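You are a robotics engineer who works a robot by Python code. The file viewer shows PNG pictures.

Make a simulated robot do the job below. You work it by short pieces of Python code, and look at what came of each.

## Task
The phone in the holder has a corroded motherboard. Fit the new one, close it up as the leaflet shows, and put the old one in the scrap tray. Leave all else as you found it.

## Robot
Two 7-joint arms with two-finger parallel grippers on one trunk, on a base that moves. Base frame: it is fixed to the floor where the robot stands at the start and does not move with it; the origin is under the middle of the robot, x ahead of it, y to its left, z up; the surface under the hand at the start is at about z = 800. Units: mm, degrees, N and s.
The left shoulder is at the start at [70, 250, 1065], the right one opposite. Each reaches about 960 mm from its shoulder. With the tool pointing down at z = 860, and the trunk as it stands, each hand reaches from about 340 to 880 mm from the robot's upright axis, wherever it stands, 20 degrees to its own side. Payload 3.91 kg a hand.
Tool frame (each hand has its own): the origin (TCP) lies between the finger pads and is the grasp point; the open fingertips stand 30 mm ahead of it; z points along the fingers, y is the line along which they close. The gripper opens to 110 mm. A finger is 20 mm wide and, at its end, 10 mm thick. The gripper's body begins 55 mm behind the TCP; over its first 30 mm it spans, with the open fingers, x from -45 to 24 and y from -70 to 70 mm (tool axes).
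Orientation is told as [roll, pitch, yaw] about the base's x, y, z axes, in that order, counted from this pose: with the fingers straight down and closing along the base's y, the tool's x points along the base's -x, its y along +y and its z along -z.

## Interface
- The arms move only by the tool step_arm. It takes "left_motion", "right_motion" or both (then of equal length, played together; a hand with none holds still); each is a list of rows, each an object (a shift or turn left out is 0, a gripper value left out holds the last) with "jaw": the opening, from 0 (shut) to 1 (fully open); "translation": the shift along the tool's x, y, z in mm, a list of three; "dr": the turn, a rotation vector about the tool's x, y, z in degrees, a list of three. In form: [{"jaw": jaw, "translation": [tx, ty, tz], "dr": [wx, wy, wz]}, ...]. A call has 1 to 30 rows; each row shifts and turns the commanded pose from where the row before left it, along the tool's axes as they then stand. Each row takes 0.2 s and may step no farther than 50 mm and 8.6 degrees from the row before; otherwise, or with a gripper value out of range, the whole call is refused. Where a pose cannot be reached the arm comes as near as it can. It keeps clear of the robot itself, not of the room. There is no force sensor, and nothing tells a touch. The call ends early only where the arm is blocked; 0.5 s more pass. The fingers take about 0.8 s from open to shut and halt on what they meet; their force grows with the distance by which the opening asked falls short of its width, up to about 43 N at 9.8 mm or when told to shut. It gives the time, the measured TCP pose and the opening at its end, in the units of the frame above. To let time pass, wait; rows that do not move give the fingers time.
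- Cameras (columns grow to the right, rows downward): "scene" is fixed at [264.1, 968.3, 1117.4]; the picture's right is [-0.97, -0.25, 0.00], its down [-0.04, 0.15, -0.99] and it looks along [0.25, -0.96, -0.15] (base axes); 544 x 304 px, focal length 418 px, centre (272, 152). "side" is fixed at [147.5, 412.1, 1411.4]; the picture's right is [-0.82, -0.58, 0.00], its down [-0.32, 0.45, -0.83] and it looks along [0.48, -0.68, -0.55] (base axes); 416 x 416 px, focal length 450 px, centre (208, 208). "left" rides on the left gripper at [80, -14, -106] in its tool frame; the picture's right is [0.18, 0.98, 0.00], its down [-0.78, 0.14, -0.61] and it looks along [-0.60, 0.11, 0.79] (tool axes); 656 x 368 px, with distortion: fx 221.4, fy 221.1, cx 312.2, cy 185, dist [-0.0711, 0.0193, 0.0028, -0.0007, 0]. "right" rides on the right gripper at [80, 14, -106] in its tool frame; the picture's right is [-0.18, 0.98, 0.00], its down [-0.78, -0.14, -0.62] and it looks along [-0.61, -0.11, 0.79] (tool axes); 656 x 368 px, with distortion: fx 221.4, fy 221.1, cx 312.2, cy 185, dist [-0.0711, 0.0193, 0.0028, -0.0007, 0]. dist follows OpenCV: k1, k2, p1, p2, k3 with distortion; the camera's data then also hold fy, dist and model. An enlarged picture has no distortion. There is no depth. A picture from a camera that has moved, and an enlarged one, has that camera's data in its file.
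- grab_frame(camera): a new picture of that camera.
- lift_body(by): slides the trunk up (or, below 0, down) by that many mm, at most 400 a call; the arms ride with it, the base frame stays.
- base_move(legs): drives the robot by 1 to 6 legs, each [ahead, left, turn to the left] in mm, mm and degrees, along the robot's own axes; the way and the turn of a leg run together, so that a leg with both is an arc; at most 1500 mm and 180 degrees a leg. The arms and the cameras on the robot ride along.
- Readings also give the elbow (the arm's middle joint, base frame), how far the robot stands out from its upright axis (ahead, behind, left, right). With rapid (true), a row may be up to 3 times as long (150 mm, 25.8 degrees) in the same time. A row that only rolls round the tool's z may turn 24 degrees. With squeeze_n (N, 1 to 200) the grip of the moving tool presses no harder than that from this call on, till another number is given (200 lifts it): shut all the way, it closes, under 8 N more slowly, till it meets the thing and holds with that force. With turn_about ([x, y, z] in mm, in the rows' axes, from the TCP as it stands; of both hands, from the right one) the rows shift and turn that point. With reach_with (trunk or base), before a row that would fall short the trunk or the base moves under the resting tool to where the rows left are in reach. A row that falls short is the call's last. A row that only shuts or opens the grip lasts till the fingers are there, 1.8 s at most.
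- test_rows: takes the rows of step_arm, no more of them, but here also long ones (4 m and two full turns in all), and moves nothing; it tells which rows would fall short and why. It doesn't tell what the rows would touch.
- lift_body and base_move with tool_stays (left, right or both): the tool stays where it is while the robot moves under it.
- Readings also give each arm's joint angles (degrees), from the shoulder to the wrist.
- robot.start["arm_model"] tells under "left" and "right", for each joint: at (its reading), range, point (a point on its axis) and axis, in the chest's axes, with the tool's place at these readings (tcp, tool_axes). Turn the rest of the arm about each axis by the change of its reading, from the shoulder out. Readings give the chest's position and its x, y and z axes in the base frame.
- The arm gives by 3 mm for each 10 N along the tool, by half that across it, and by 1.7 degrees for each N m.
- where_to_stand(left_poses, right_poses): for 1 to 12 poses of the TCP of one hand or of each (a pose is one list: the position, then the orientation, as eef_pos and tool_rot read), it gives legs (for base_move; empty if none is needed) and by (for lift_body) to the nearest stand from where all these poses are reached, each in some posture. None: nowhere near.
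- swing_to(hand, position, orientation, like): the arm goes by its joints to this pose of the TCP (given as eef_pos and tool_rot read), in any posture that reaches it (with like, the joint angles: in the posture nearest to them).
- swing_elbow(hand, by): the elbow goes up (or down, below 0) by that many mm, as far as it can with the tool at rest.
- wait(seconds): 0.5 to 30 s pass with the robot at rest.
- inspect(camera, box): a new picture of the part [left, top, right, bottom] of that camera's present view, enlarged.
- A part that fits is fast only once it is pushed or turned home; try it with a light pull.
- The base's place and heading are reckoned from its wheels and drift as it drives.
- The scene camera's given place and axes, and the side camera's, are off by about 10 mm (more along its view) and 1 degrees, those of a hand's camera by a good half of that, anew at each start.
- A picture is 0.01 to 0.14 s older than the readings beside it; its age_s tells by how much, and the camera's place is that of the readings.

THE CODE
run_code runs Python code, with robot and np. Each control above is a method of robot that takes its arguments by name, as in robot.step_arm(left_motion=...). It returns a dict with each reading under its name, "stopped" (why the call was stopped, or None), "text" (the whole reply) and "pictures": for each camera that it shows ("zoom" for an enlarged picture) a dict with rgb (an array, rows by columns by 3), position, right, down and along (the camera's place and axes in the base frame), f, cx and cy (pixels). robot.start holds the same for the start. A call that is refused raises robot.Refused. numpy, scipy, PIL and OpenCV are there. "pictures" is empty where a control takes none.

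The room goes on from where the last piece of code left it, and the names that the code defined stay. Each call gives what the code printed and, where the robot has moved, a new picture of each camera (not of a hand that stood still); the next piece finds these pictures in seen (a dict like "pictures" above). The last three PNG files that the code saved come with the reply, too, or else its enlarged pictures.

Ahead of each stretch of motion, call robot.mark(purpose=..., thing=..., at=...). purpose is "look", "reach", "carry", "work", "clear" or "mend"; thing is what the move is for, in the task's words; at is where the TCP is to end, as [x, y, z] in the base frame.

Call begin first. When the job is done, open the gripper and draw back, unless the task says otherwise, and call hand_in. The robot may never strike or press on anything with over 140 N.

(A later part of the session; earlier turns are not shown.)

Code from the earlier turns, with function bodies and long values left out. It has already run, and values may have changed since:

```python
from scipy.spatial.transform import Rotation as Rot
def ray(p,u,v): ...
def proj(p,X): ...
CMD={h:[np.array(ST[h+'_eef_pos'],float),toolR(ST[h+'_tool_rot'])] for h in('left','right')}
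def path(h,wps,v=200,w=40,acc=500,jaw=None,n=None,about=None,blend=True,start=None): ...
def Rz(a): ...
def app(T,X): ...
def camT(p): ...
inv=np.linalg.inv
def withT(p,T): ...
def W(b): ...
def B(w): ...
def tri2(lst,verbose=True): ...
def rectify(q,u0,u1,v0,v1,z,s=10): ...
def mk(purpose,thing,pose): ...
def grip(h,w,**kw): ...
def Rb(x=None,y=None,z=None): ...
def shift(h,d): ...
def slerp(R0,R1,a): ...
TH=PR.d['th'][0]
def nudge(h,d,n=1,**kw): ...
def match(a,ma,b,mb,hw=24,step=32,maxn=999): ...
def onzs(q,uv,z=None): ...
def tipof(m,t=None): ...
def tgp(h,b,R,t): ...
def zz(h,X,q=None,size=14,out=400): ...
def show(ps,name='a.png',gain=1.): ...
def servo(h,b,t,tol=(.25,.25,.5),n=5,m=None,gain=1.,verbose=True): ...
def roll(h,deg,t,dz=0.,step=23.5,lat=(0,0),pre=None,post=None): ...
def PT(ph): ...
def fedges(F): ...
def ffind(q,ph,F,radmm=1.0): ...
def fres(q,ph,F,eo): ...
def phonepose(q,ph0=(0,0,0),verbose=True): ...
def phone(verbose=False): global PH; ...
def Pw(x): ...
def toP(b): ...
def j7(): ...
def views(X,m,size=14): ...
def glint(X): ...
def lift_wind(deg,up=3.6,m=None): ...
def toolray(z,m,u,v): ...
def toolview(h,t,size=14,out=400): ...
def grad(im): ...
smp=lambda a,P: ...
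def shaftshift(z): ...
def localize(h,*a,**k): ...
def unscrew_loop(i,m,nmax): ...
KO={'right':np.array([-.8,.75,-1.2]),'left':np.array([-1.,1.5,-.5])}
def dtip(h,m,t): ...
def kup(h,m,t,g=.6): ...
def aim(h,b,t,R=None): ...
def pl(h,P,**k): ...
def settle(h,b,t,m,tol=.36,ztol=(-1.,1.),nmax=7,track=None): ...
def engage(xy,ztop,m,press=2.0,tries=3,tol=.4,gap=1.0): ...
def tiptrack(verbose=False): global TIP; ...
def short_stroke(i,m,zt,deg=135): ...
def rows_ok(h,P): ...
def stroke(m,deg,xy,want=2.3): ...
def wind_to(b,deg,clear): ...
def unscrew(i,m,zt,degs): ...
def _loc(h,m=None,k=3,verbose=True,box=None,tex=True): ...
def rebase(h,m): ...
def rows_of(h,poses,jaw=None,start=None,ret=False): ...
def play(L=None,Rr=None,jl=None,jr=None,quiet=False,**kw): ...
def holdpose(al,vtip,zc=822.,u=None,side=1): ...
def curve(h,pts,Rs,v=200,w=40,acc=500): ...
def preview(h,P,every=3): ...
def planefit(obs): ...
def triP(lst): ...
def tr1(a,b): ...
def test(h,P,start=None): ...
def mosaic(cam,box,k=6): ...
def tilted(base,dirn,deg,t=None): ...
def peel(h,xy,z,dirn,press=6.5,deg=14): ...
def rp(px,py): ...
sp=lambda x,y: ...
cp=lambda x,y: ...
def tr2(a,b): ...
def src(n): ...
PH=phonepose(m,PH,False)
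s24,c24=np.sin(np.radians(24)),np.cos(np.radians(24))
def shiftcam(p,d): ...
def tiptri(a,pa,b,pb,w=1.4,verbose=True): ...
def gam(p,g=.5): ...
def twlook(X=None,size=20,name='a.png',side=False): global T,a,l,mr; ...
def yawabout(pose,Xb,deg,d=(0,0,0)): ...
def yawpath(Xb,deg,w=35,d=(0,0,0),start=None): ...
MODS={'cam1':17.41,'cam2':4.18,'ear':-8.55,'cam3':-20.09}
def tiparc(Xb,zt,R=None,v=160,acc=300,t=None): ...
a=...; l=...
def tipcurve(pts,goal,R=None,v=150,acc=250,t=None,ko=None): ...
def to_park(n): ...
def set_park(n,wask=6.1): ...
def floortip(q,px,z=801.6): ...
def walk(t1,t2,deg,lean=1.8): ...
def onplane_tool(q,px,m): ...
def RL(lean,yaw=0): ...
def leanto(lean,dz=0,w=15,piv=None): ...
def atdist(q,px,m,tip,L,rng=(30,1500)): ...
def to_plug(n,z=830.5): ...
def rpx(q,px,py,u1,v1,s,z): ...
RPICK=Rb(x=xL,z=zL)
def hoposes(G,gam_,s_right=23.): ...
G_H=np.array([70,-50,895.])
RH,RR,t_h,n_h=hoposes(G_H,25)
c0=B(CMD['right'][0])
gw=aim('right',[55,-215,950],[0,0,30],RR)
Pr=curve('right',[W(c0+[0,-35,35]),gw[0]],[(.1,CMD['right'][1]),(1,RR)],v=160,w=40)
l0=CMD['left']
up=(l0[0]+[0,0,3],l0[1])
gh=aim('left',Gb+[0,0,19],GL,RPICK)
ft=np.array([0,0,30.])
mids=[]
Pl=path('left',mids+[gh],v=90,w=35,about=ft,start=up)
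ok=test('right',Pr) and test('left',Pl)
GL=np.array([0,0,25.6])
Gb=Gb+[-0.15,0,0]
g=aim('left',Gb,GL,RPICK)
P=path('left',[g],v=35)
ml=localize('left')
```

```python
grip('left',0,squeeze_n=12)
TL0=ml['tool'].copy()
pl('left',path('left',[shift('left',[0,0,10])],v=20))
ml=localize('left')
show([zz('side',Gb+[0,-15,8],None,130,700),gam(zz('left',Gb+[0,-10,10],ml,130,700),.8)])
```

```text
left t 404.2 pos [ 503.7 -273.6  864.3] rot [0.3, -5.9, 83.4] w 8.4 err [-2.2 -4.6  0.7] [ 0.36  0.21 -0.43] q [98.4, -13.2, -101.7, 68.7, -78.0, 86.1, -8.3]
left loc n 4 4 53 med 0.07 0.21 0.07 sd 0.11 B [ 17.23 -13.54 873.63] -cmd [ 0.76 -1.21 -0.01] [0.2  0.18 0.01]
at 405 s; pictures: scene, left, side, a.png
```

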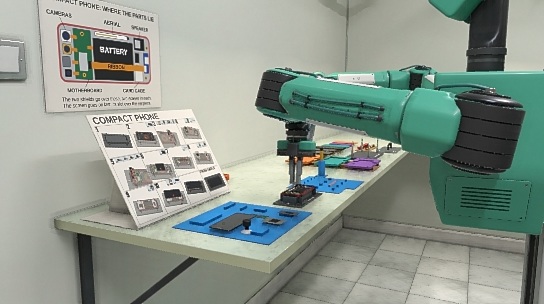

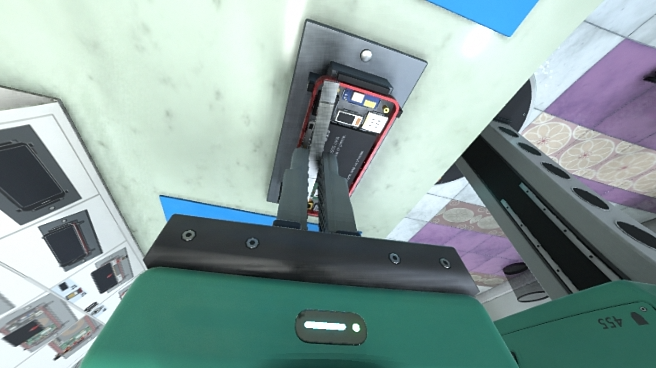

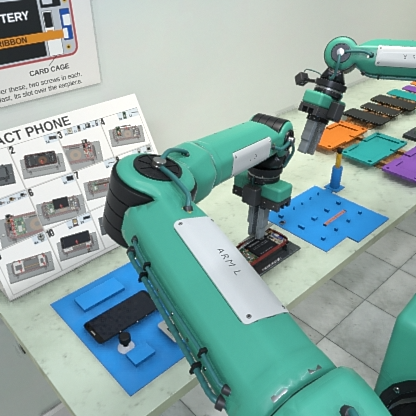

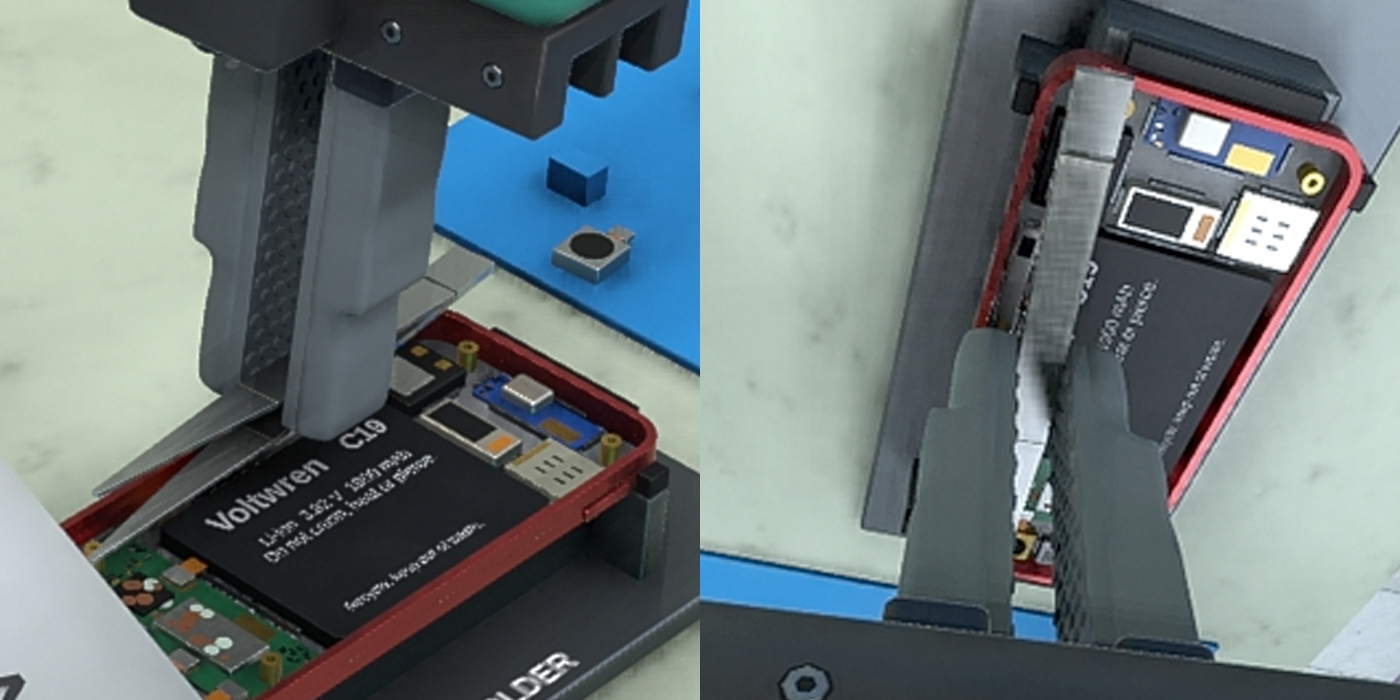

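```python
gH=aim('left',G_H,GL,RH); l0=CMD['left']; G0=B(l0[0]+l0[1]@GL)
mids=[]
for f,pt in ((.12,G0+[3,0,22]),(.6,[48,-33,893])):
    R=slerp(l0[1],RH,f); mids.append((W(pt)-R@GL,R))
Pl=path('left',mids+[gH],v=100,w=35,about=GL)
for p,R in Pl: print([B(p+R@np.array(x,float)).round(0).tolist() for x in([-57,0,40],[59,0,25],[-45,70,-55],[-45,-70,-55])])
CONT=np.array([1.0,0,30.])           # right pads: where the blade's far edge is to cross the front edge
AXP=np.array([1.0-4.2/c24,0,30.])    # where its axis crosses
# along the axis that crossing lies 4.2*tan24 nearer the hinge than the contact
def right_goal(hinge,t,n,s=23.,back=0.):
    "hinge, t (to the tips), n (normal, from the left hand away) in bench axes"
    b=np.cross(n,t); b*=np.sign(b[0]); z=c24*t-s24*b; x=s24*t+c24*b; R=Rb(x=x,z=z)
    return aim('right',hinge+t*(s-4.2*s24/c24-back),AXP,R)
KO['right']=np.array([0.5,-0.5,2.])
gpre=right_goal(G_H-47*t_h+0.5*n_h,t_h,n_h,back=52)
print(np.degrees(Rot.from_matrix(gpre[1]@RR.T).magnitude()),B(gpre[0]))
if test('left',Pl):
    mk('mend','tweezers',gH); play(Pl)
    Pr=curve('right',[gpre[0]+gpre[1]@np.array([0,0,-25.]),gpre[0]],[(1,gpre[1])],v=120)
    if test('right',Pr):
        mk('mend','tweezers',gpre); play(Rr=Pr)
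        mr=localize('right'); ml=localize('left')
        show([gam(zz('side',G_H,None,150,700),.8),gam(zz('right',G_H,mr,150,700),.8)])
```

```text
[[13.0, 48.0, 844.0], [22.0, -69.0, 854.0], [-56.0, 27.0, 938.0], [84.0, 37.0, 939.0]]
[[19.0, 45.0, 853.0], [22.0, -69.0, 876.0], [-53.0, 38.0, 946.0], [86.0, 42.0, 950.0]]
[[27.0, 39.0, 851.0], [25.0, -73.0, 886.0], [-47.0, 44.0, 943.0], [92.0, 43.0, 950.0]]
[[36.0, 31.0, 850.0], [27.0, -76.0, 897.0], [-41.0, 50.0, 938.0], [99.0, 44.0, 949.0]]
[[44.0, 23.0, 849.0], [30.0, -78.0, 907.0], [-34.0, 54.0, 933.0], [105.0, 44.0, 948.0]]
[[52.0, 14.0, 849.0], [32.0, -79.0, 917.0], [-26.0, 58.0, 926.0], [112.0, 43.0, 947.0]]
[[60.0, 4.0, 849.0], [35.0, -79.0, 926.0], [-17.0, 60.0, 919.0], [119.0, 42.0, 945.0]]
[[68.0, -5.0, 846.0], [37.0, -78.0, 932.0], [-9.0, 61.0, 908.0], [126.0, 41.0, 939.0]]
[[75.0, -14.0, 844.0], [39.0, -77.0, 936.0], [-0.0, 61.0, 897.0], [133.0, 39.0, 933.0]]
[[83.0, -24.0, 843.0], [42.0, -75.0, 940.0], [9.0, 59.0, 885.0], [140.0, 36.0, 927.0]]
[[89.0, -35.0, 842.0], [44.0, -72.0, 944.0], [19.0, 56.0, 873.0], [148.0, 32.0, 921.0]]
[[93.0, -40.0, 843.0], [46.0, -71.0, 945.0], [24.0, 54.0, 867.0], [152.0, 30.0, 918.0]]
3.108519844369868e-15 [ 41.42340759 -92.70922425 984.44431603]
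every row is in reach
left t 408.0 pos [ 552.9 -297.1  905.3] rot [-40.6, 55.7, 32.2] w 8.4 err [-2.4 -4.8 -1.3] [ 0.34 -0.01 -0.31] q [71.8, 9.0, -75.1, 82.4, -75.7, 41.3, -61.7]
every row is in reach
right t 410.0 pos [ 513. -355.  985.] rot [-24.6, 0.0, 168.1] w 22.1 err [-1.5 -2.3  0.5] [-0.42  0.08 -0.45] q [-50.5, 122.5, 53.3, 105.2, -52.2, 66.6, 38.6]
right loc n 21 3 9 med 0.11 0.09 0.12 sd 0.11 B [ 43.85 -92.47 985.13] -cmd [2.45 0.24 0.71] [-0.44 -0.07 -0.05]
left loc n 15 3 145 med 0.09 0.1 0.1 sd 0.07 B [ 69.24 -26.01 906.3 ] -cmd [-0.24 -0.59 -0.33] [0.35 0.02 0.22]
at 410 s; pictures: scene, right, left, side, a.png
```

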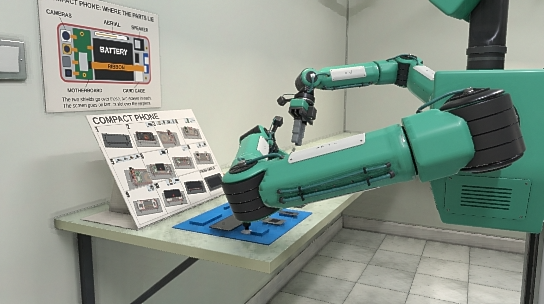

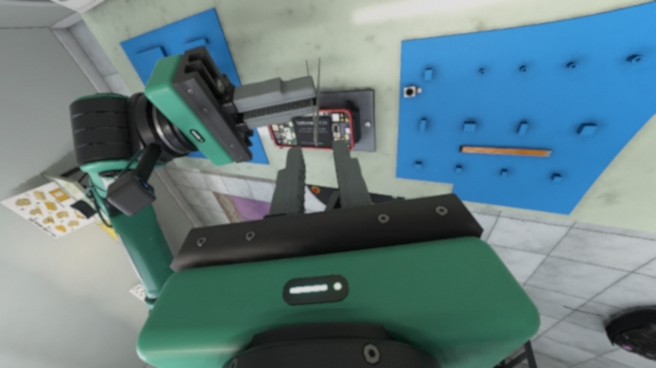

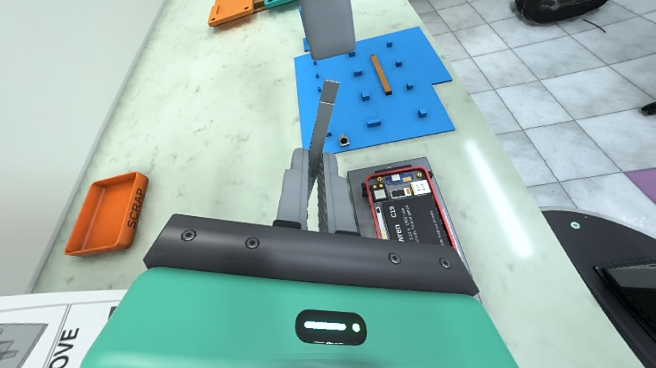

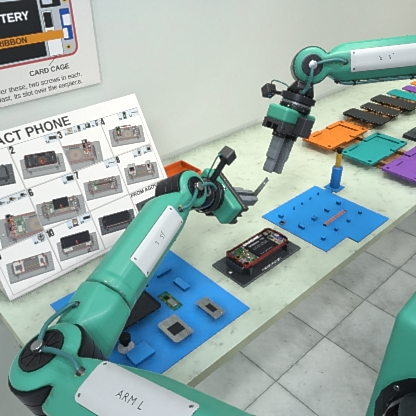

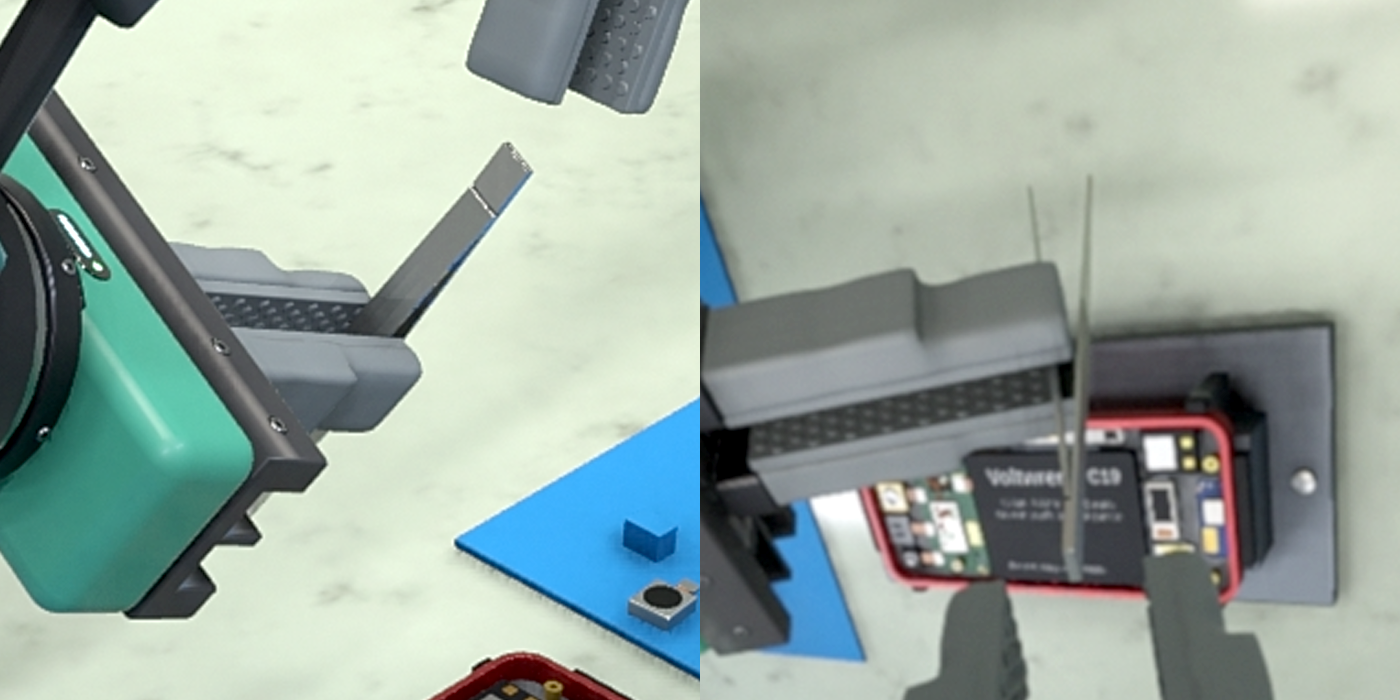

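```python
Hn=G_H-47*t_h
hl=zz('left',Hn,ml,50,600); hs=zz('side',Hn,None,50,600); show([gam(hl,.8),gam(hs,.8)])
tb=zz('right',G_H+58*t_h,mr,40,600); hr=zz('right',Hn,mr,40,600); show([gam(tb,1),gam(hr,.8)],'b.png')
print(proj(tb,app(ml['tool'],[-58,0,25.5])),proj(hr,app(ml['tool'],[47,0,25.5])))
```

```text
[280.92079006 317.36676632] [291.68577529 309.60553956]
at 410 s; pictures: a.png, b.png
```

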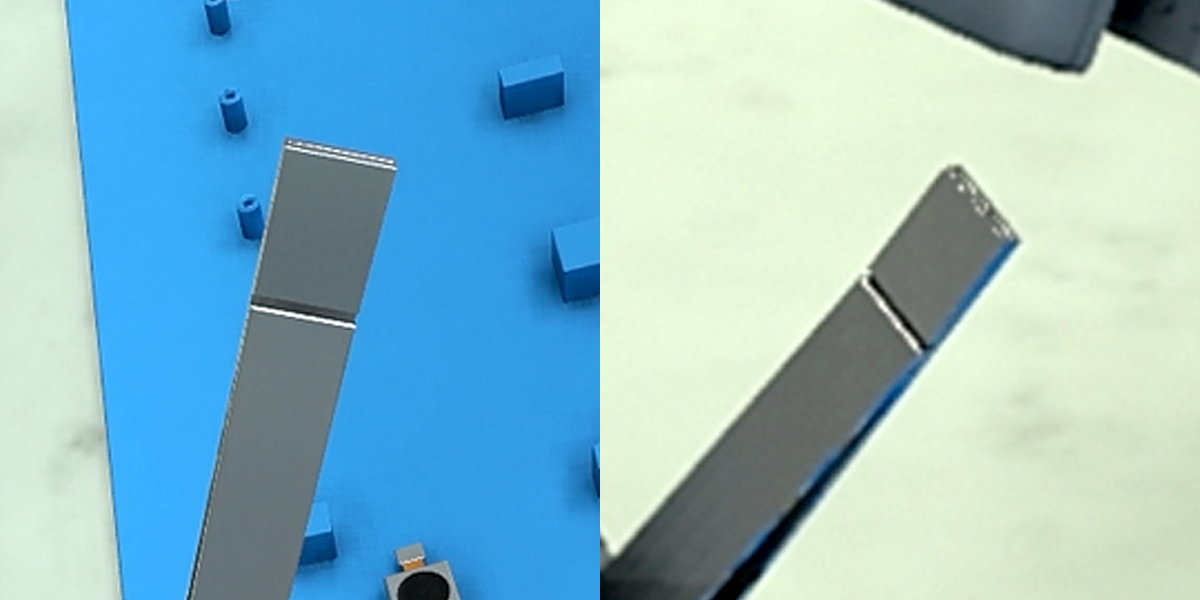

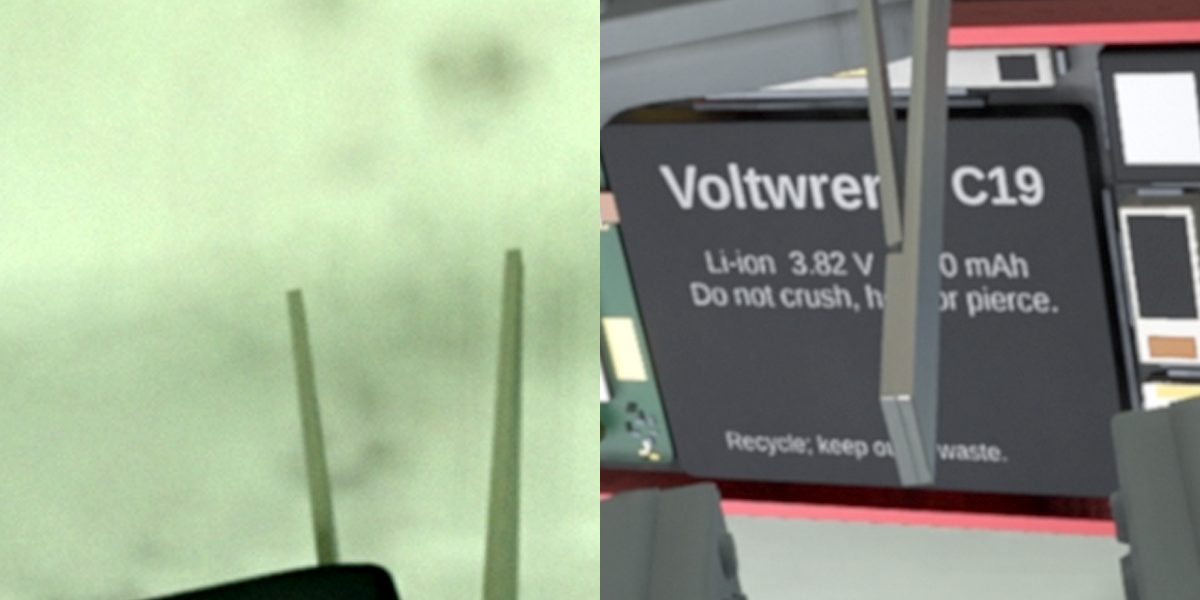

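```python
h1=B(tri2([(hl,251,307),(hs,263,277),(hr,293,247)])); h2=B(tri2([(hl,355,326),(hs,319,354)])); hinge=(h1+h2)/2
o,d=ray(tb,293,293); ts=np.arange(150,350,.05); Xs=B(o+ts[:,None]*d); e=np.linalg.norm(Xs-hinge,axis=1)-105.5; i=np.where(e[1:]*e[:-1]<0)[0]; tipB=Xs[i[-1]]
t_m=(tipB-hinge)/np.linalg.norm(tipB-hinge); b_m=(h1-h2); b_m-=t_m*(b_m@t_m); b_m/=np.linalg.norm(b_m); n_m=np.cross(t_m,b_m); n_m*=np.sign(n_m@n_h)
print(hinge,Hn,tipB,t_m,t_h,n_m,n_h,np.linalg.norm(h1-h2))
n_u=n_h-t_m*(n_h@t_m); n_u/=np.linalg.norm(n_u); n_u=(n_u+n_m)/2; n_u/=np.linalg.norm(n_u)
kup('right',mr,AXP,1.)
gR=right_goal(hinge+1.0*n_u,t_m,n_u); print(B(gR[0]),np.degrees(Rot.from_matrix(gR[1]@RR.T).magnitude()))
P=path('right',[gR],v=45)
if test('right',P):
    mk('reach','tweezers',gR); pl('right',P,jr=[22,22,22,14])
    mr=localize('right'); Ti=inv(mr['tool']); print(app(Ti,W(np.array([hinge,hinge+23*t_m,tipB]))))
    show([gam(zz('left',hinge+10*t_m,ml,70,600),.8),gam(zz('right',hinge+25*t_m,mr,60,600),.8)])
```

```text
B [ 54.98 -68.41 934.25] miss [0.05, 0.19, 0.21]
B [ 46.83 -66.3  931.3 ] miss [0.16, 0.16]
[ 50.90586011 -67.35441235 932.77675011] [ 50.88337778 -68.14580669 933.91380802] [ 93.8480847  -26.44302382 845.53792198] [ 0.40706933  0.38781809 -0.82697744] [ 0.40673664  0.38608099 -0.82795336] [-0.06689809 -0.89029601 -0.45044162] [ 0.         -0.90630779 -0.42261826] 8.914238621616798
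[ 60.55865749 -73.35393563 941.17002003] 2.128573255262366
every row is in reach
right loc n 22 4 14 med 0.06 0.09 0.17 sd 0.09 B [ 61.6  -72.35 941.2 ] -cmd [1.01 0.96 0.05] [-0.71 -0.26  0.14]
[[-10.75534377  -0.60925266   9.71630545]
 [ -1.46839568  -0.83491407  30.75678244]
 [ 31.83992284  -1.6442652  106.21999196]]
at 412 s; pictures: scene, right, side, a.png
```

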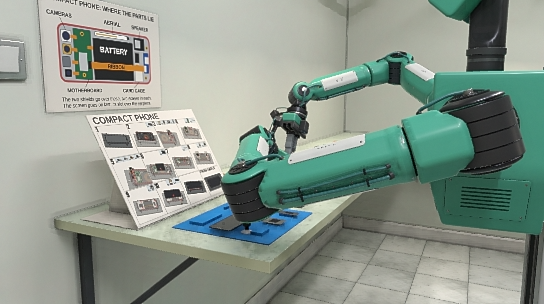

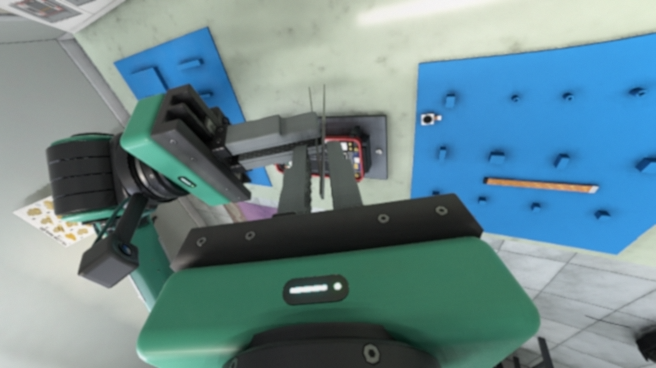

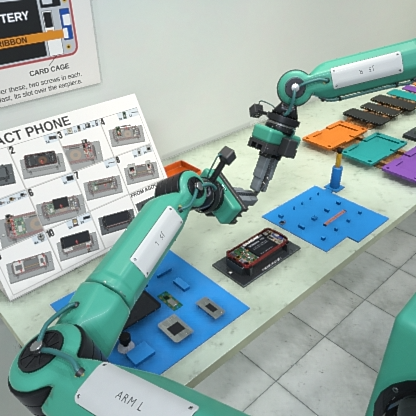

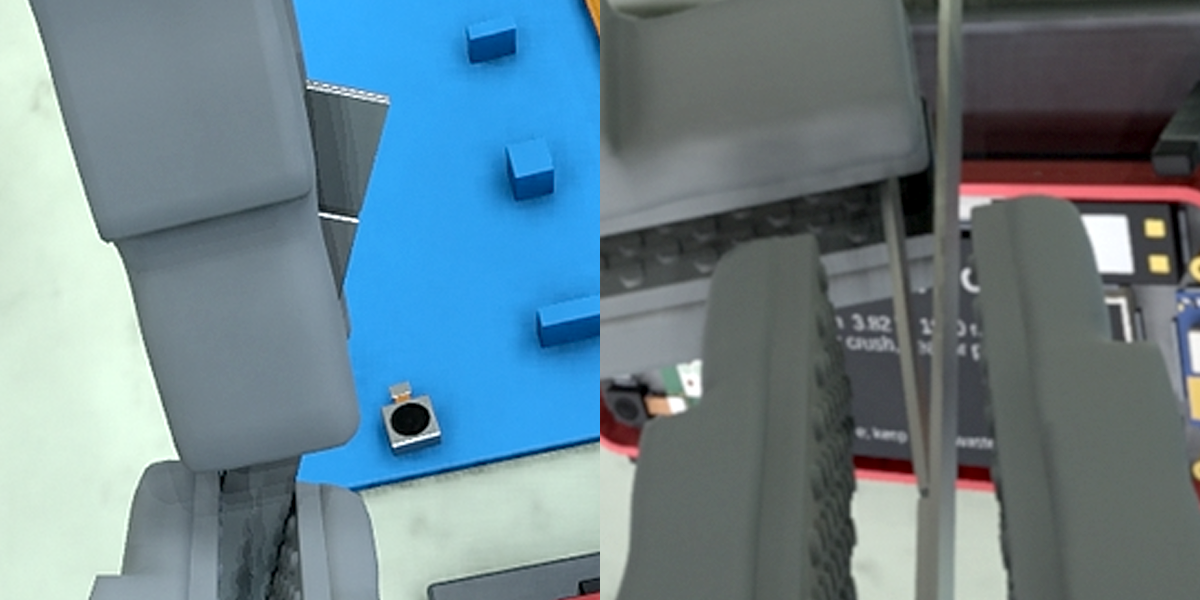

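```python
grip('right',0,squeeze_n=10)
a0=gam(zz('right',hinge+40*t_m,mr,110,500),.8)
grip('left',24)
grip('right',0,squeeze_n=35)
mr=localize('right')
a1=zz('right',hinge+60*t_m,mr,120,500); s1=zz('side',hinge+50*t_m,None,140,500)
show([a0,gam(a1,.8),gam(s1,.8)])
```

```text
right t 412.8 pos [ 535.3 -339.7  941.1] rot [-25.2, -0.8, 166.6] w 1.1 err [-1.8 -2.2 -0.1] [-0.7   0.14 -0.22] q [-52.0, 127.9, 47.0, 103.4, -49.3, 58.3, 37.0]
left t 413.4 pos [ 551.9 -296.8  906.3] rot [-41.2, 55.9, 31.9] w 23.7 err [-3.4 -4.5 -0.3] [-0.05 -0.02 -0.11] q [71.5, 9.1, -75.1, 82.6, -75.8, 41.0, -61.9]
right t 414.0 pos [ 535.4 -339.   942.1] rot [-25.3, -0.9, 166.7] w 1.2 err [-1.7 -1.5  0.9] [-0.58  0.22 -0.13] q [-52.1, 127.9, 47.1, 103.4, -49.1, 58.3, 36.9]
right loc n 22 3 14 med 0.05 0.09 0.12 sd 0.08 B [ 61.37 -72.31 941.59] -cmd [0.77 1.01 0.44] [-0.58 -0.06  0.13]
at 414 s; pictures: scene, right, left, side, a.png
```

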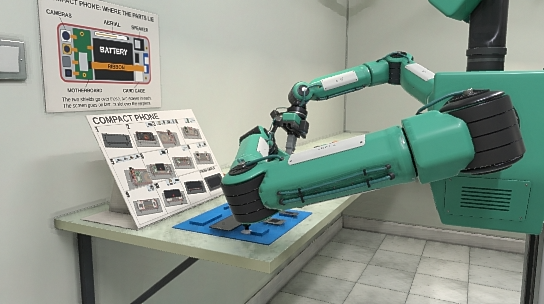

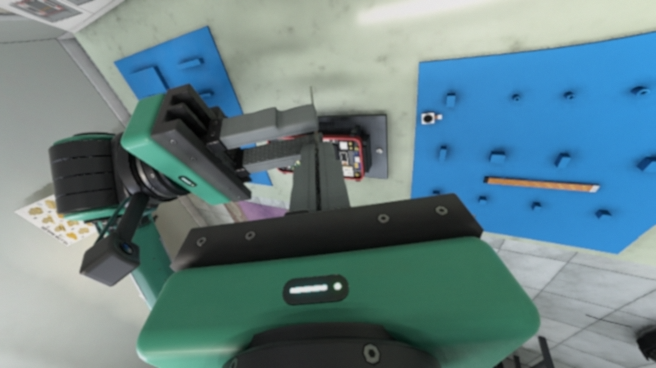

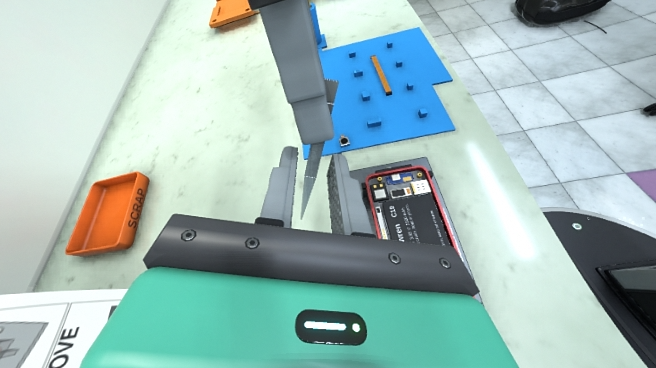

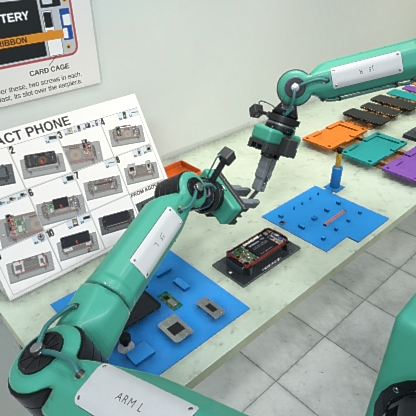

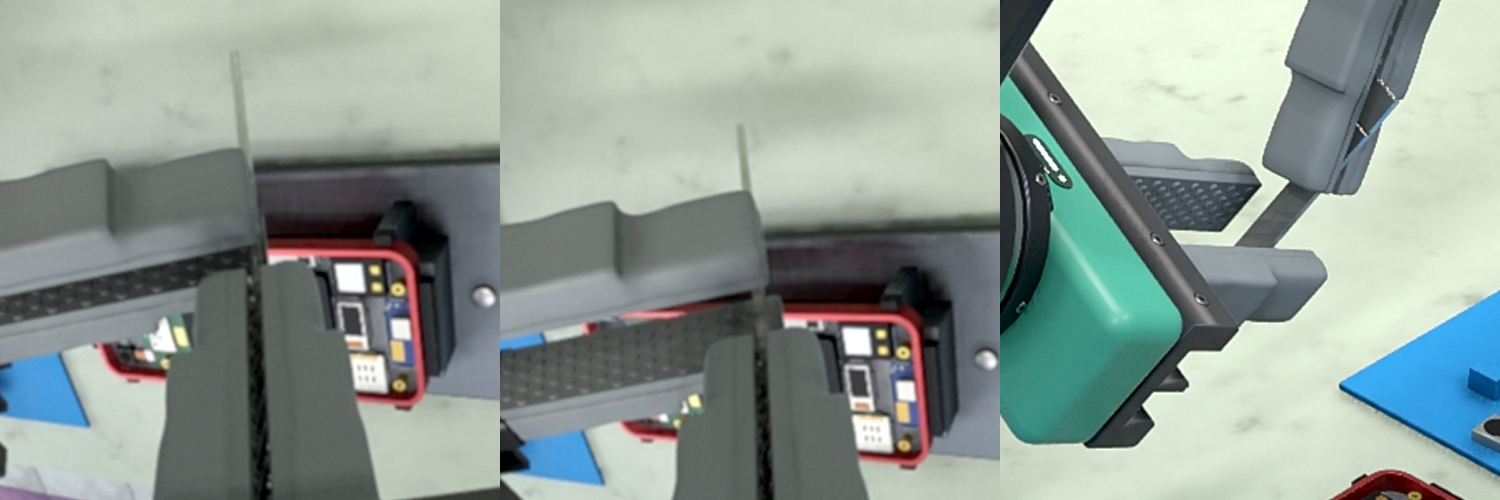

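```python
ml=localize('left',verbose=False)
tb=zz('right',tipB,mr,20,500); tl=zz('left',tipB,ml,20,500); hl=zz('left',hinge-6*t_m,ml,30,500)
show([gam(tb,1),gam(tl,.8),gam(hl,.8)])
```

```text
at 414 s; pictures: a.png
```

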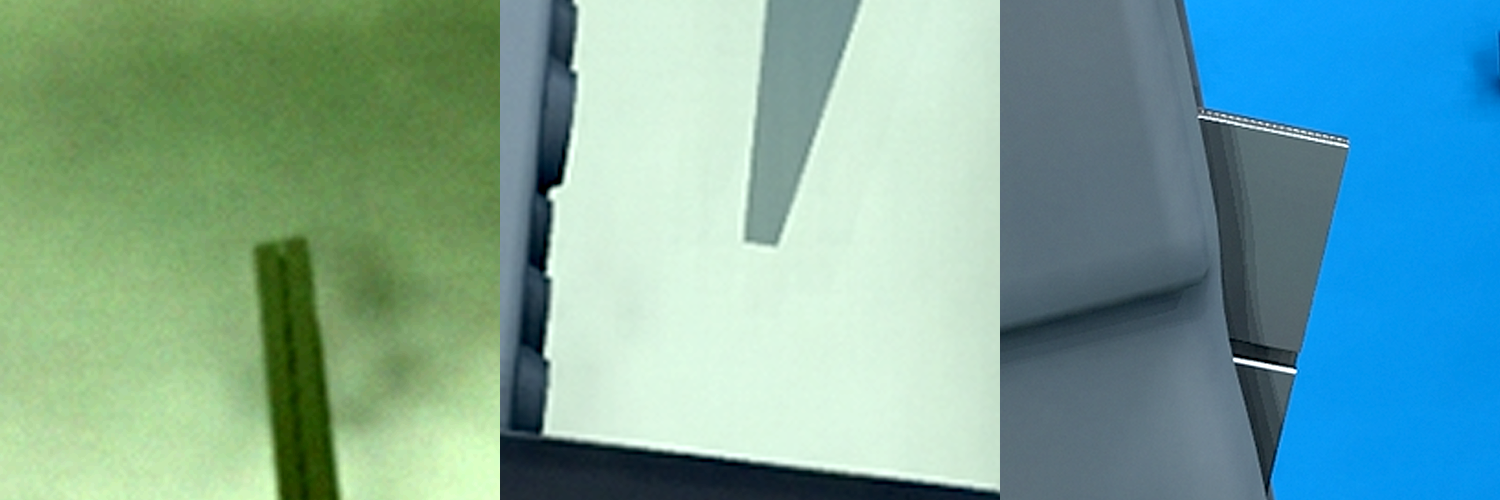

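```python
def onplane_tool(q,px,m,y=0.):
    o,d=ray(q,*px); Ti=inv(m['tool']); o=app(Ti,o); d=Ti[:3,:3]@d; return o+d*((y-o[1])/d[1])
tp=onplane_tool(tl,(261,243),mr,-1.05); hc=onplane_tool(hl,(296,372),mr,-1.05); hh=onplane_tool(hl,(348,147),mr,-1.05); print(tp,hc,hh)
X=tri2([(tb,255,244),(tl,244,241)]); print(app(inv(mr['tool']),X))
d=tp-hc; L=np.linalg.norm(d); TWANG=np.degrees(np.arctan2(d[0],d[2]))-np.degrees(np.arcsin(4.45/L)); print(L,TWANG)
TW=np.array([tp[0],0,tp[2]]); TWA=np.array([np.sin(np.radians(TWANG)),0,np.cos(np.radians(TWANG))])
def s_contact():
    k=(TW[2]-30)/TWA[2]; return 105.5-(k-4.45*TWA[0]/TWA[2]), TW[0]-k*TWA[0]
print(s_contact())
RT=RL(TWANG)
# left: back along the fingers, then to the frame
KO['left']=np.array([0.5,0.2,-0.2])
VT,VR,Vd=holdpose(62,7,side=-1); gpreL=aim('left',VT-Vd*6+[0,0,14],[0,0,0],VR); gL=aim('left',VT,[0,0,0],VR)
l0=CMD['left']; b0=(l0[0]-l0[1]@[0,0,32.],l0[1])
Pl=curve('left',[b0[0],gpreL[0]+[0,0,22],gL[0]+[0,0,6]],[(.2,l0[1]),(.75,VR),(1,VR)],v=90,w=35)
for p,R in Pl: print([B(p+R@np.array(x,float)).round(0).tolist() for x in([-10,36,30],[-10,-36,30],[-45,70,-55],[-45,-70,-55])])
test('left',Pl)
```

```text
[ 31.96395368  -1.05       106.37518396] [-14.36157733  -1.05        12.08888355] [-19.53852958  -1.05         0.09440556]
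B [ 94.06 -26.8  845.66] miss [0.03, 0.03]
[ 32.64536292  -1.00902824 106.18922517]
105.05218354535675 23.738424345616796
(np.float64(24.022647547800148), np.float64(-1.6235154133643022))
[[41.0, -34.0, 876.0], [106.0, -46.0, 903.0], [24.0, 62.0, 871.0], [152.0, 38.0, 922.0]]
[[38.0, -18.0, 882.0], [104.0, -30.0, 909.0], [21.0, 79.0, 877.0], [149.0, 55.0, 928.0]]
[[24.0, -7.0, 881.0], [92.0, -17.0, 902.0], [3.0, 89.0, 877.0], [136.0, 69.0, 919.0]]
[[8.0, -1.0, 876.0], [78.0, -8.0, 891.0], [-17.0, 94.0, 876.0], [119.0, 80.0, 905.0]]
[[-8.0, 5.0, 871.0], [64.0, 1.0, 880.0], [-37.0, 99.0, 874.0], [102.0, 90.0, 892.0]]
[[-23.0, 11.0, 866.0], [49.0, 9.0, 869.0], [-56.0, 103.0, 873.0], [84.0, 100.0, 879.0]]
[[-34.0, 15.0, 855.0], [38.0, 15.0, 855.0], [-68.0, 106.0, 864.0], [72.0, 106.0, 864.0]]
[[-37.0, 13.0, 838.0], [35.0, 13.0, 838.0], [-71.0, 104.0, 847.0], [69.0, 104.0, 847.0]]
[[-37.0, 12.0, 828.0], [35.0, 12.0, 828.0], [-71.0, 103.0, 837.0], [69.0, 103.0, 837.0]]
every row is in reach
at 414 s; pictures: scene, side
```

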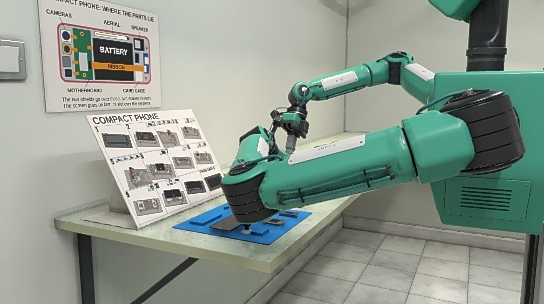

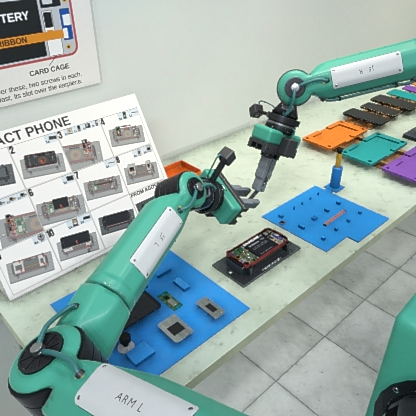

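```python
mk('reach','phone frame',gL)
play(Pl,jl=[24,24,40,60,74])
ml=localize('left'); kup('left',ml,[0,0,30],1.); PHn=phonepose(ml,PH,True); print(B(ml['tool'][:3,3])-VT)
PH=PHn; VT,VR,Vd=holdpose(62,7,side=-1); gL=aim('left',VT+30*Vd,[0,0,30],VR)
pl('left',path('left',[gL],v=30),jl=68)
mk('work','phone frame',shift('left',[0,0,-3]))
grip('left',0,squeeze_n=35); nudge('left',[0,0,-3],2)
ml=localize('left'); PH=phonepose(ml,PH,True); print(B(ml['tool'][:3,3])-VT)
mlp=withT(mosaic('left',[255,185,365,240],6),camT(ml))
show([gam(rectify(mlp,-28,28,38,58,826.5,22),.8)])
```

```text
left t 416.2 pos [ 497.1 -224.8  851.6] rot [-0.2, 61.7, 77.8] w 73.9 err [-1.1 -3.9  0.5] [ 0.24 -0.14 -0.64] q [70.8, 20.6, -84.0, 99.1, -81.5, 34.0, -30.7]
left loc n 16 3 79 med 0.15 0.18 0.06 sd 0.05 B [  0.57  33.72 850.57] -cmd [ 1.18  0.43 -0.56] [ 0.28 -0.12 -0.13]
 phone [ 0.22 -0.3  -0.03] [('on', 30, np.float64(-0.06)), ('of', 30, np.float64(-0.09)), ('or', 30, np.float64(0.0))]
[0.64820703 0.23636212 5.65741917]
left t 417.9 pos [ 496.7 -224.1  845.8] rot [-0.1, 61.7, 78.3] w 58.4 err [-1.2 -2.9  0.2] [ 0.25 -0.09 -0.23] q [70.3, 20.6, -84.2, 99.0, -81.8, 33.6, -30.7]
left loc n 15 3 76 med 0.11 0.07 0.08 sd 0.06 B [  0.15  33.29 845.19] -cmd [1.05 0.35 2.52] [ 0.23  0.1  -0.07]
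 phone [ 0.14 -0.24  0.14] [('on', 30, np.float64(-0.03)), ('of', 30, np.float64(-0.09)), ('or', 30, np.float64(0.0))]
[-0.07268597 -0.20094748  0.27268755]
at 419 s; pictures: scene, left, side, a.png
```

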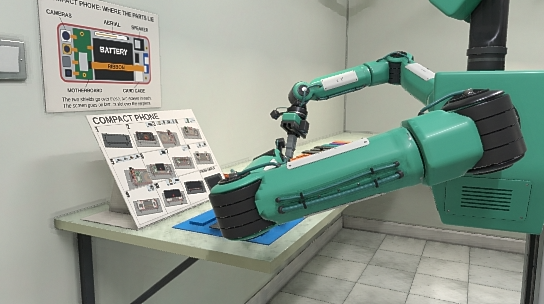

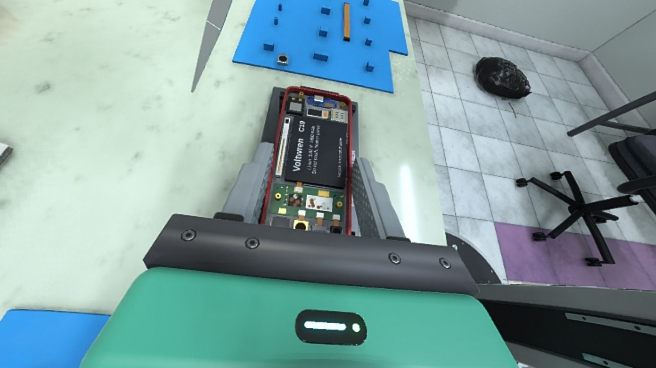

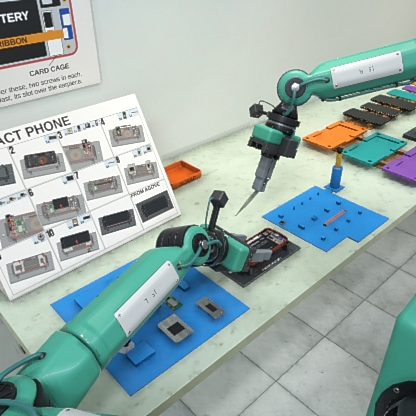

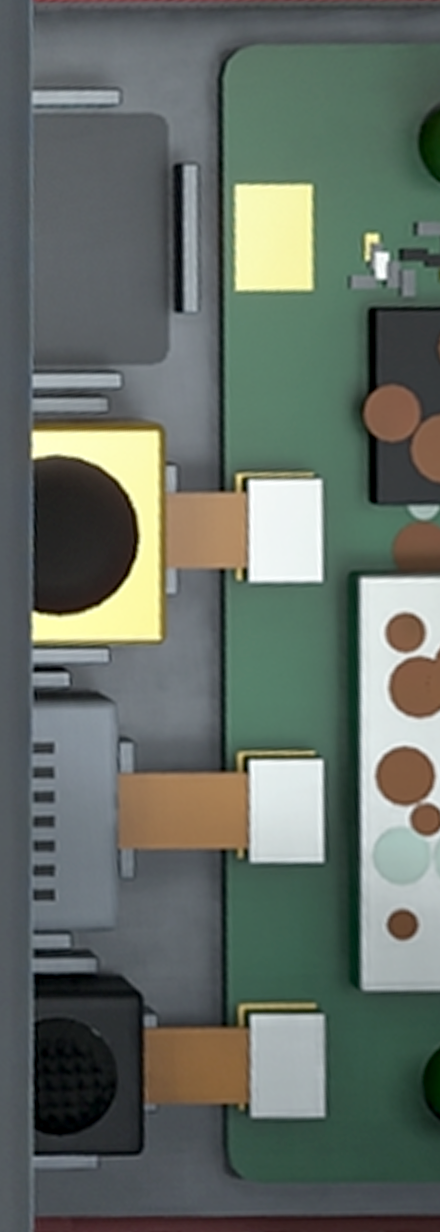

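```python
MODS.update(cam2=3.91,ear=-8.82,cam3=-20.41); PLV=44.9
KO['right']=np.array([0.,-0.2,0.5]); r0=CMD['right']; u=MODS['cam2']
mids=[]
for f,pt in ((.45,[50,-48,852]),(.9,[8,-30,850]),(1,[u,20,847]),(1,[u,42,842])):
    R=slerp(r0[1],RT,f); mids.append(aim('right',pt,TW,R))
g=aim('right',[u,PLV,831.5],TW,RT)
P=path('right',mids+[g],v=110,w=40,acc=250,about=TW); print(len(P)); preview('right',P,3)
if test('right',P):
    mk('reach','gold camera',g); pl('right',P); twlook([u,PLV,828.5],18)
    print(Rz(-TH)@mr['tool'][:3,:3]@TWA)
```

```text
16
every row is in reach
[-53. 128.  47. 103. -48.  58.  38.] 0.0 [ 59. -73. 942.] [[-216.0, -386.0, 1206.0], [59.0, -156.0, 1113.0]]
[-47. 128.  42. 107. -47.  56.  59.] 0.0 [ 38. -73. 950.] [[-231.0, -387.0, 1226.0], [37.0, -154.0, 1122.0]]
[-41. 130.  36. 110. -44.  53.  83.] 0.0 [ 20. -67. 958.] [[-242.0, -380.0, 1252.0], [19.0, -147.0, 1130.0]]
[-37. 135.  31. 113. -39.  49. 106.] 0.0 [  7. -49. 959.] [[-243.0, -356.0, 1284.0], [6.0, -127.0, 1133.0]]
[-37. 144.  30. 113. -33.  43. 122.] 0.0 [  4.  -1. 957.] [[-222.0, -309.0, 1312.0], [4.0, -78.0, 1131.0]]
[-41. 147.  34. 113. -35.  40. 128.] 0.0 [  4.  31. 941.] [[-199.0, -288.0, 1307.0], [4.0, -45.0, 1115.0]]
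every row is in reach
T [  2.03  45.27 830.94] w 1.2 t 422.0
[-0.00056468 -0.00861773 -0.99996271]
at 422 s; pictures: scene, right, side, a.png
```

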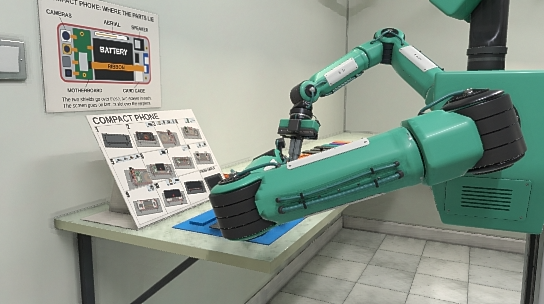

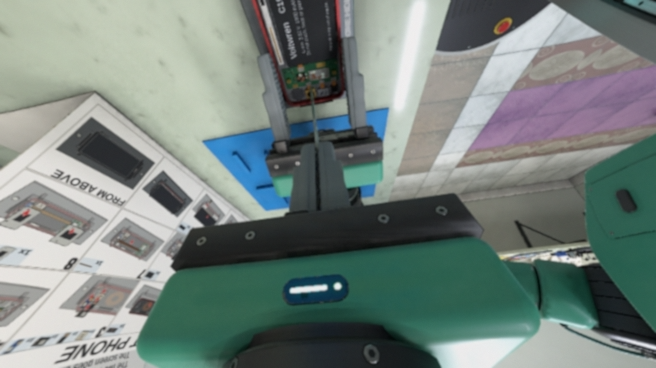

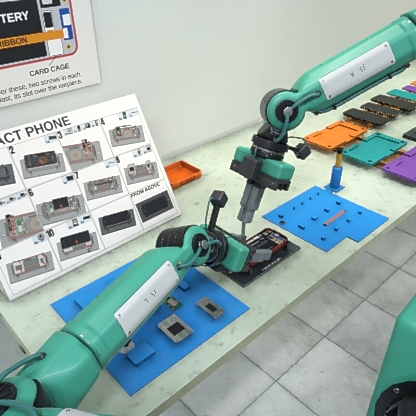

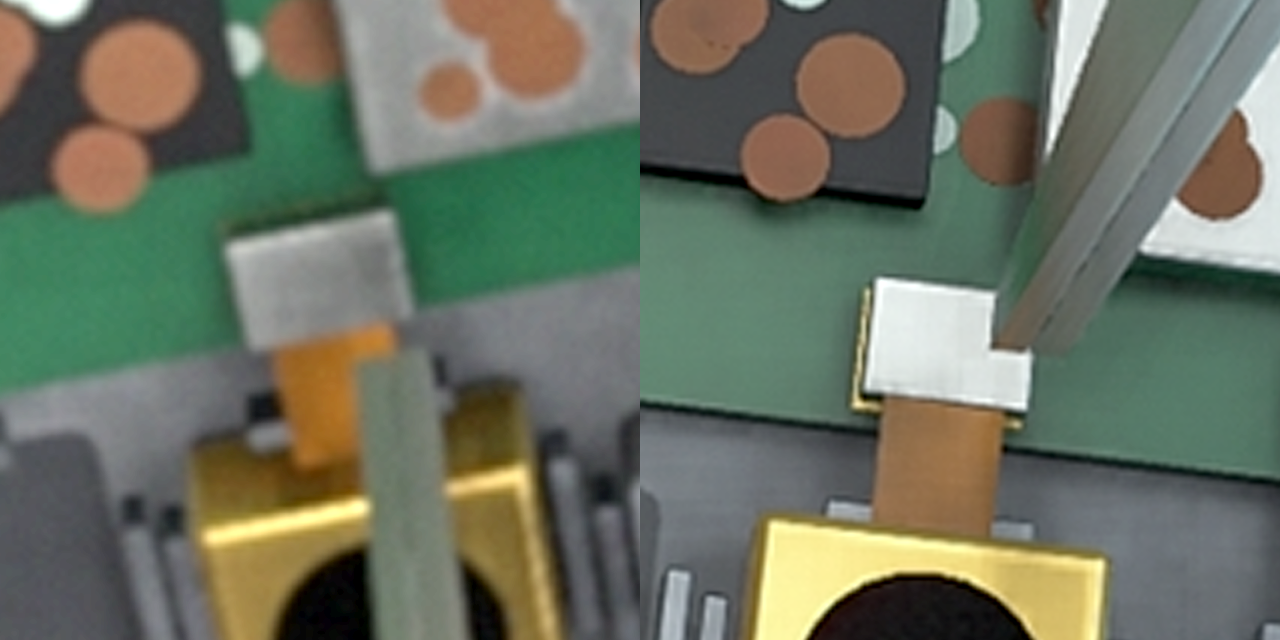

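```python
t1=tiptri(a,(391,358),l,(389,350),w=1.3); c1=B(tri2([(a,229,242),(l,235,278)])); 
TW=app(inv(mr['tool']),W(t1)); print(TW); kup('right',mr,TW,1.); print(KO['right'])
nudge('right',[u-t1[0],44.9-t1[1],828.8-t1[2]])
grip('right',3.6)
Xp=np.array([u,45.0,827.]); twlook(Xp,18)
```

```text
B [  2.08  45.53 830.73] miss [0.04, 0.04]
B [  6.19  43.39 826.46] miss [0.09, 0.09]
[ 31.806872    -0.04706307 106.67045376]
[-1.8604792   0.12171813 -0.0933949 ]
right t 423.5 pos [ 501.3 -224.4  939.6] rot [0.1, -23.5, 78.1] w 3.4 err [-2.7  0.2  0.3] [-0.25  0.11 -0.41] q [-45.7, 141.5, 41.3, 114.1, -46.1, 44.2, 137.5]
right loc n 9 3 26 med 0.06 0.12 0.21 sd 0.1 B [  4.48  31.5  939.62] -cmd [-1.25  0.7   0.3 ] [-0.36  0.08  0.04]
T [  4.32  44.74 829.1 ] w 3.4 t 423.5
at 423 s; pictures: scene, side, a.png
```

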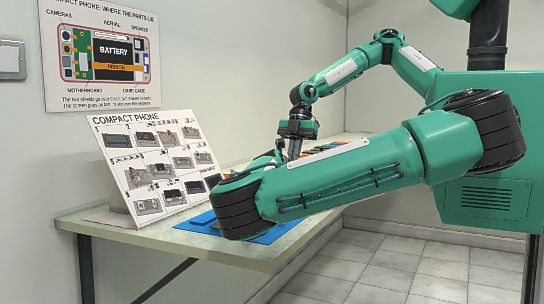

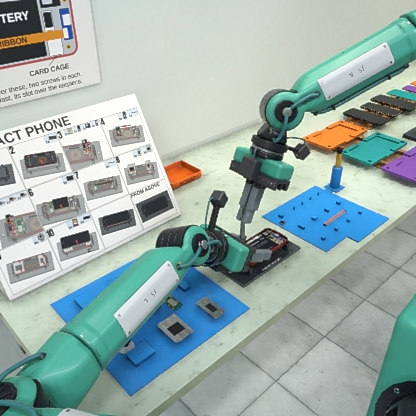

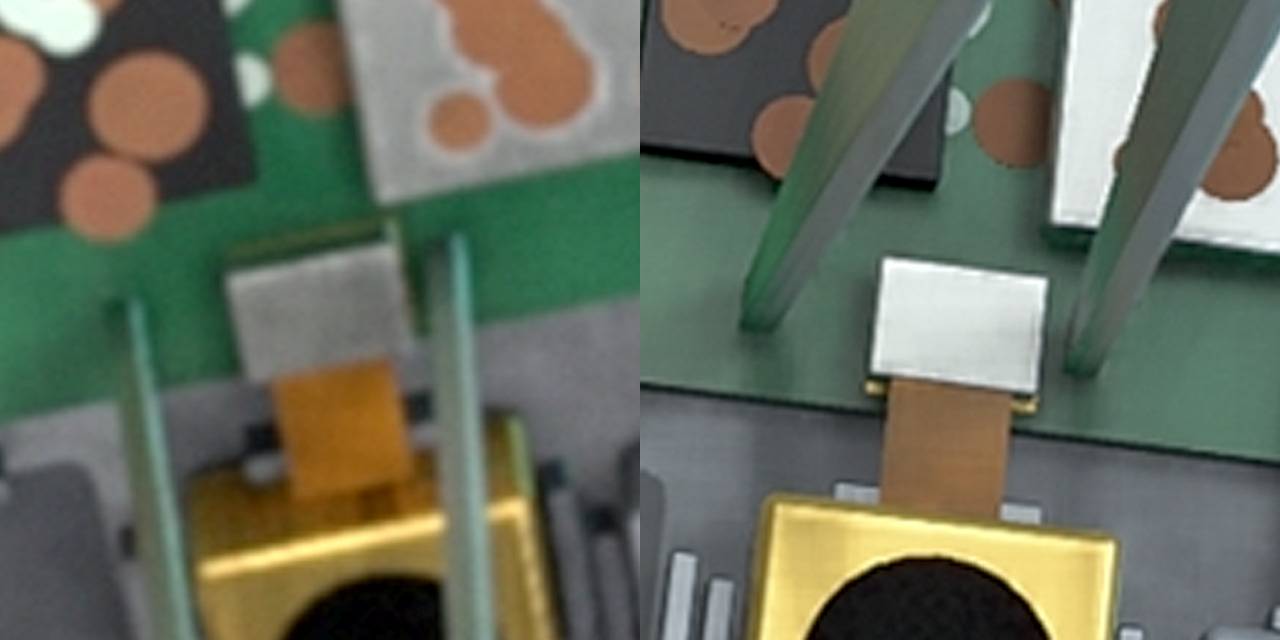

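```python
tA=tiptri(a,(122,301),l,(118,330),w=1.3); tB=tiptri(a,(450,236),l,(441,376),w=1.3)
T=B(app(mr['tool'],TW)); dz=(tA[2]+tB[2])/2-T[2]; print(dz)
nudge('right',[u-T[0],0,dz])
mk('work','gold camera',shift('right',[0,0,3]))
grip('right',0,squeeze_n=40)
twlook(Xp,18,'b.png')
pl('right',path('right',[shift('right',[0,0,3.5])],v=8))
twlook(Xp,18)
```

```text
B [  9.39  44.95 825.46] miss [0.04, 0.04]
B [  0.06  45.04 825.34] miss [0.1, 0.1]
-3.6933189439470198
right t 424.6 pos [ 500.5 -224.5  936.4] rot [0.2, -23.5, 78.1] w 1.8 err [-3.1 -0.   0.8] [-0.23  0.2  -0.37] q [-46.5, 141.2, 41.8, 114.1, -46.9, 44.3, 137.9]
T [  3.75  44.94 825.66] w 1.8 t 424.6
T [  4.28  44.72 829.62] w 1.8 t 425.5
at 426 s; pictures: scene, side, b.png, a.png
```

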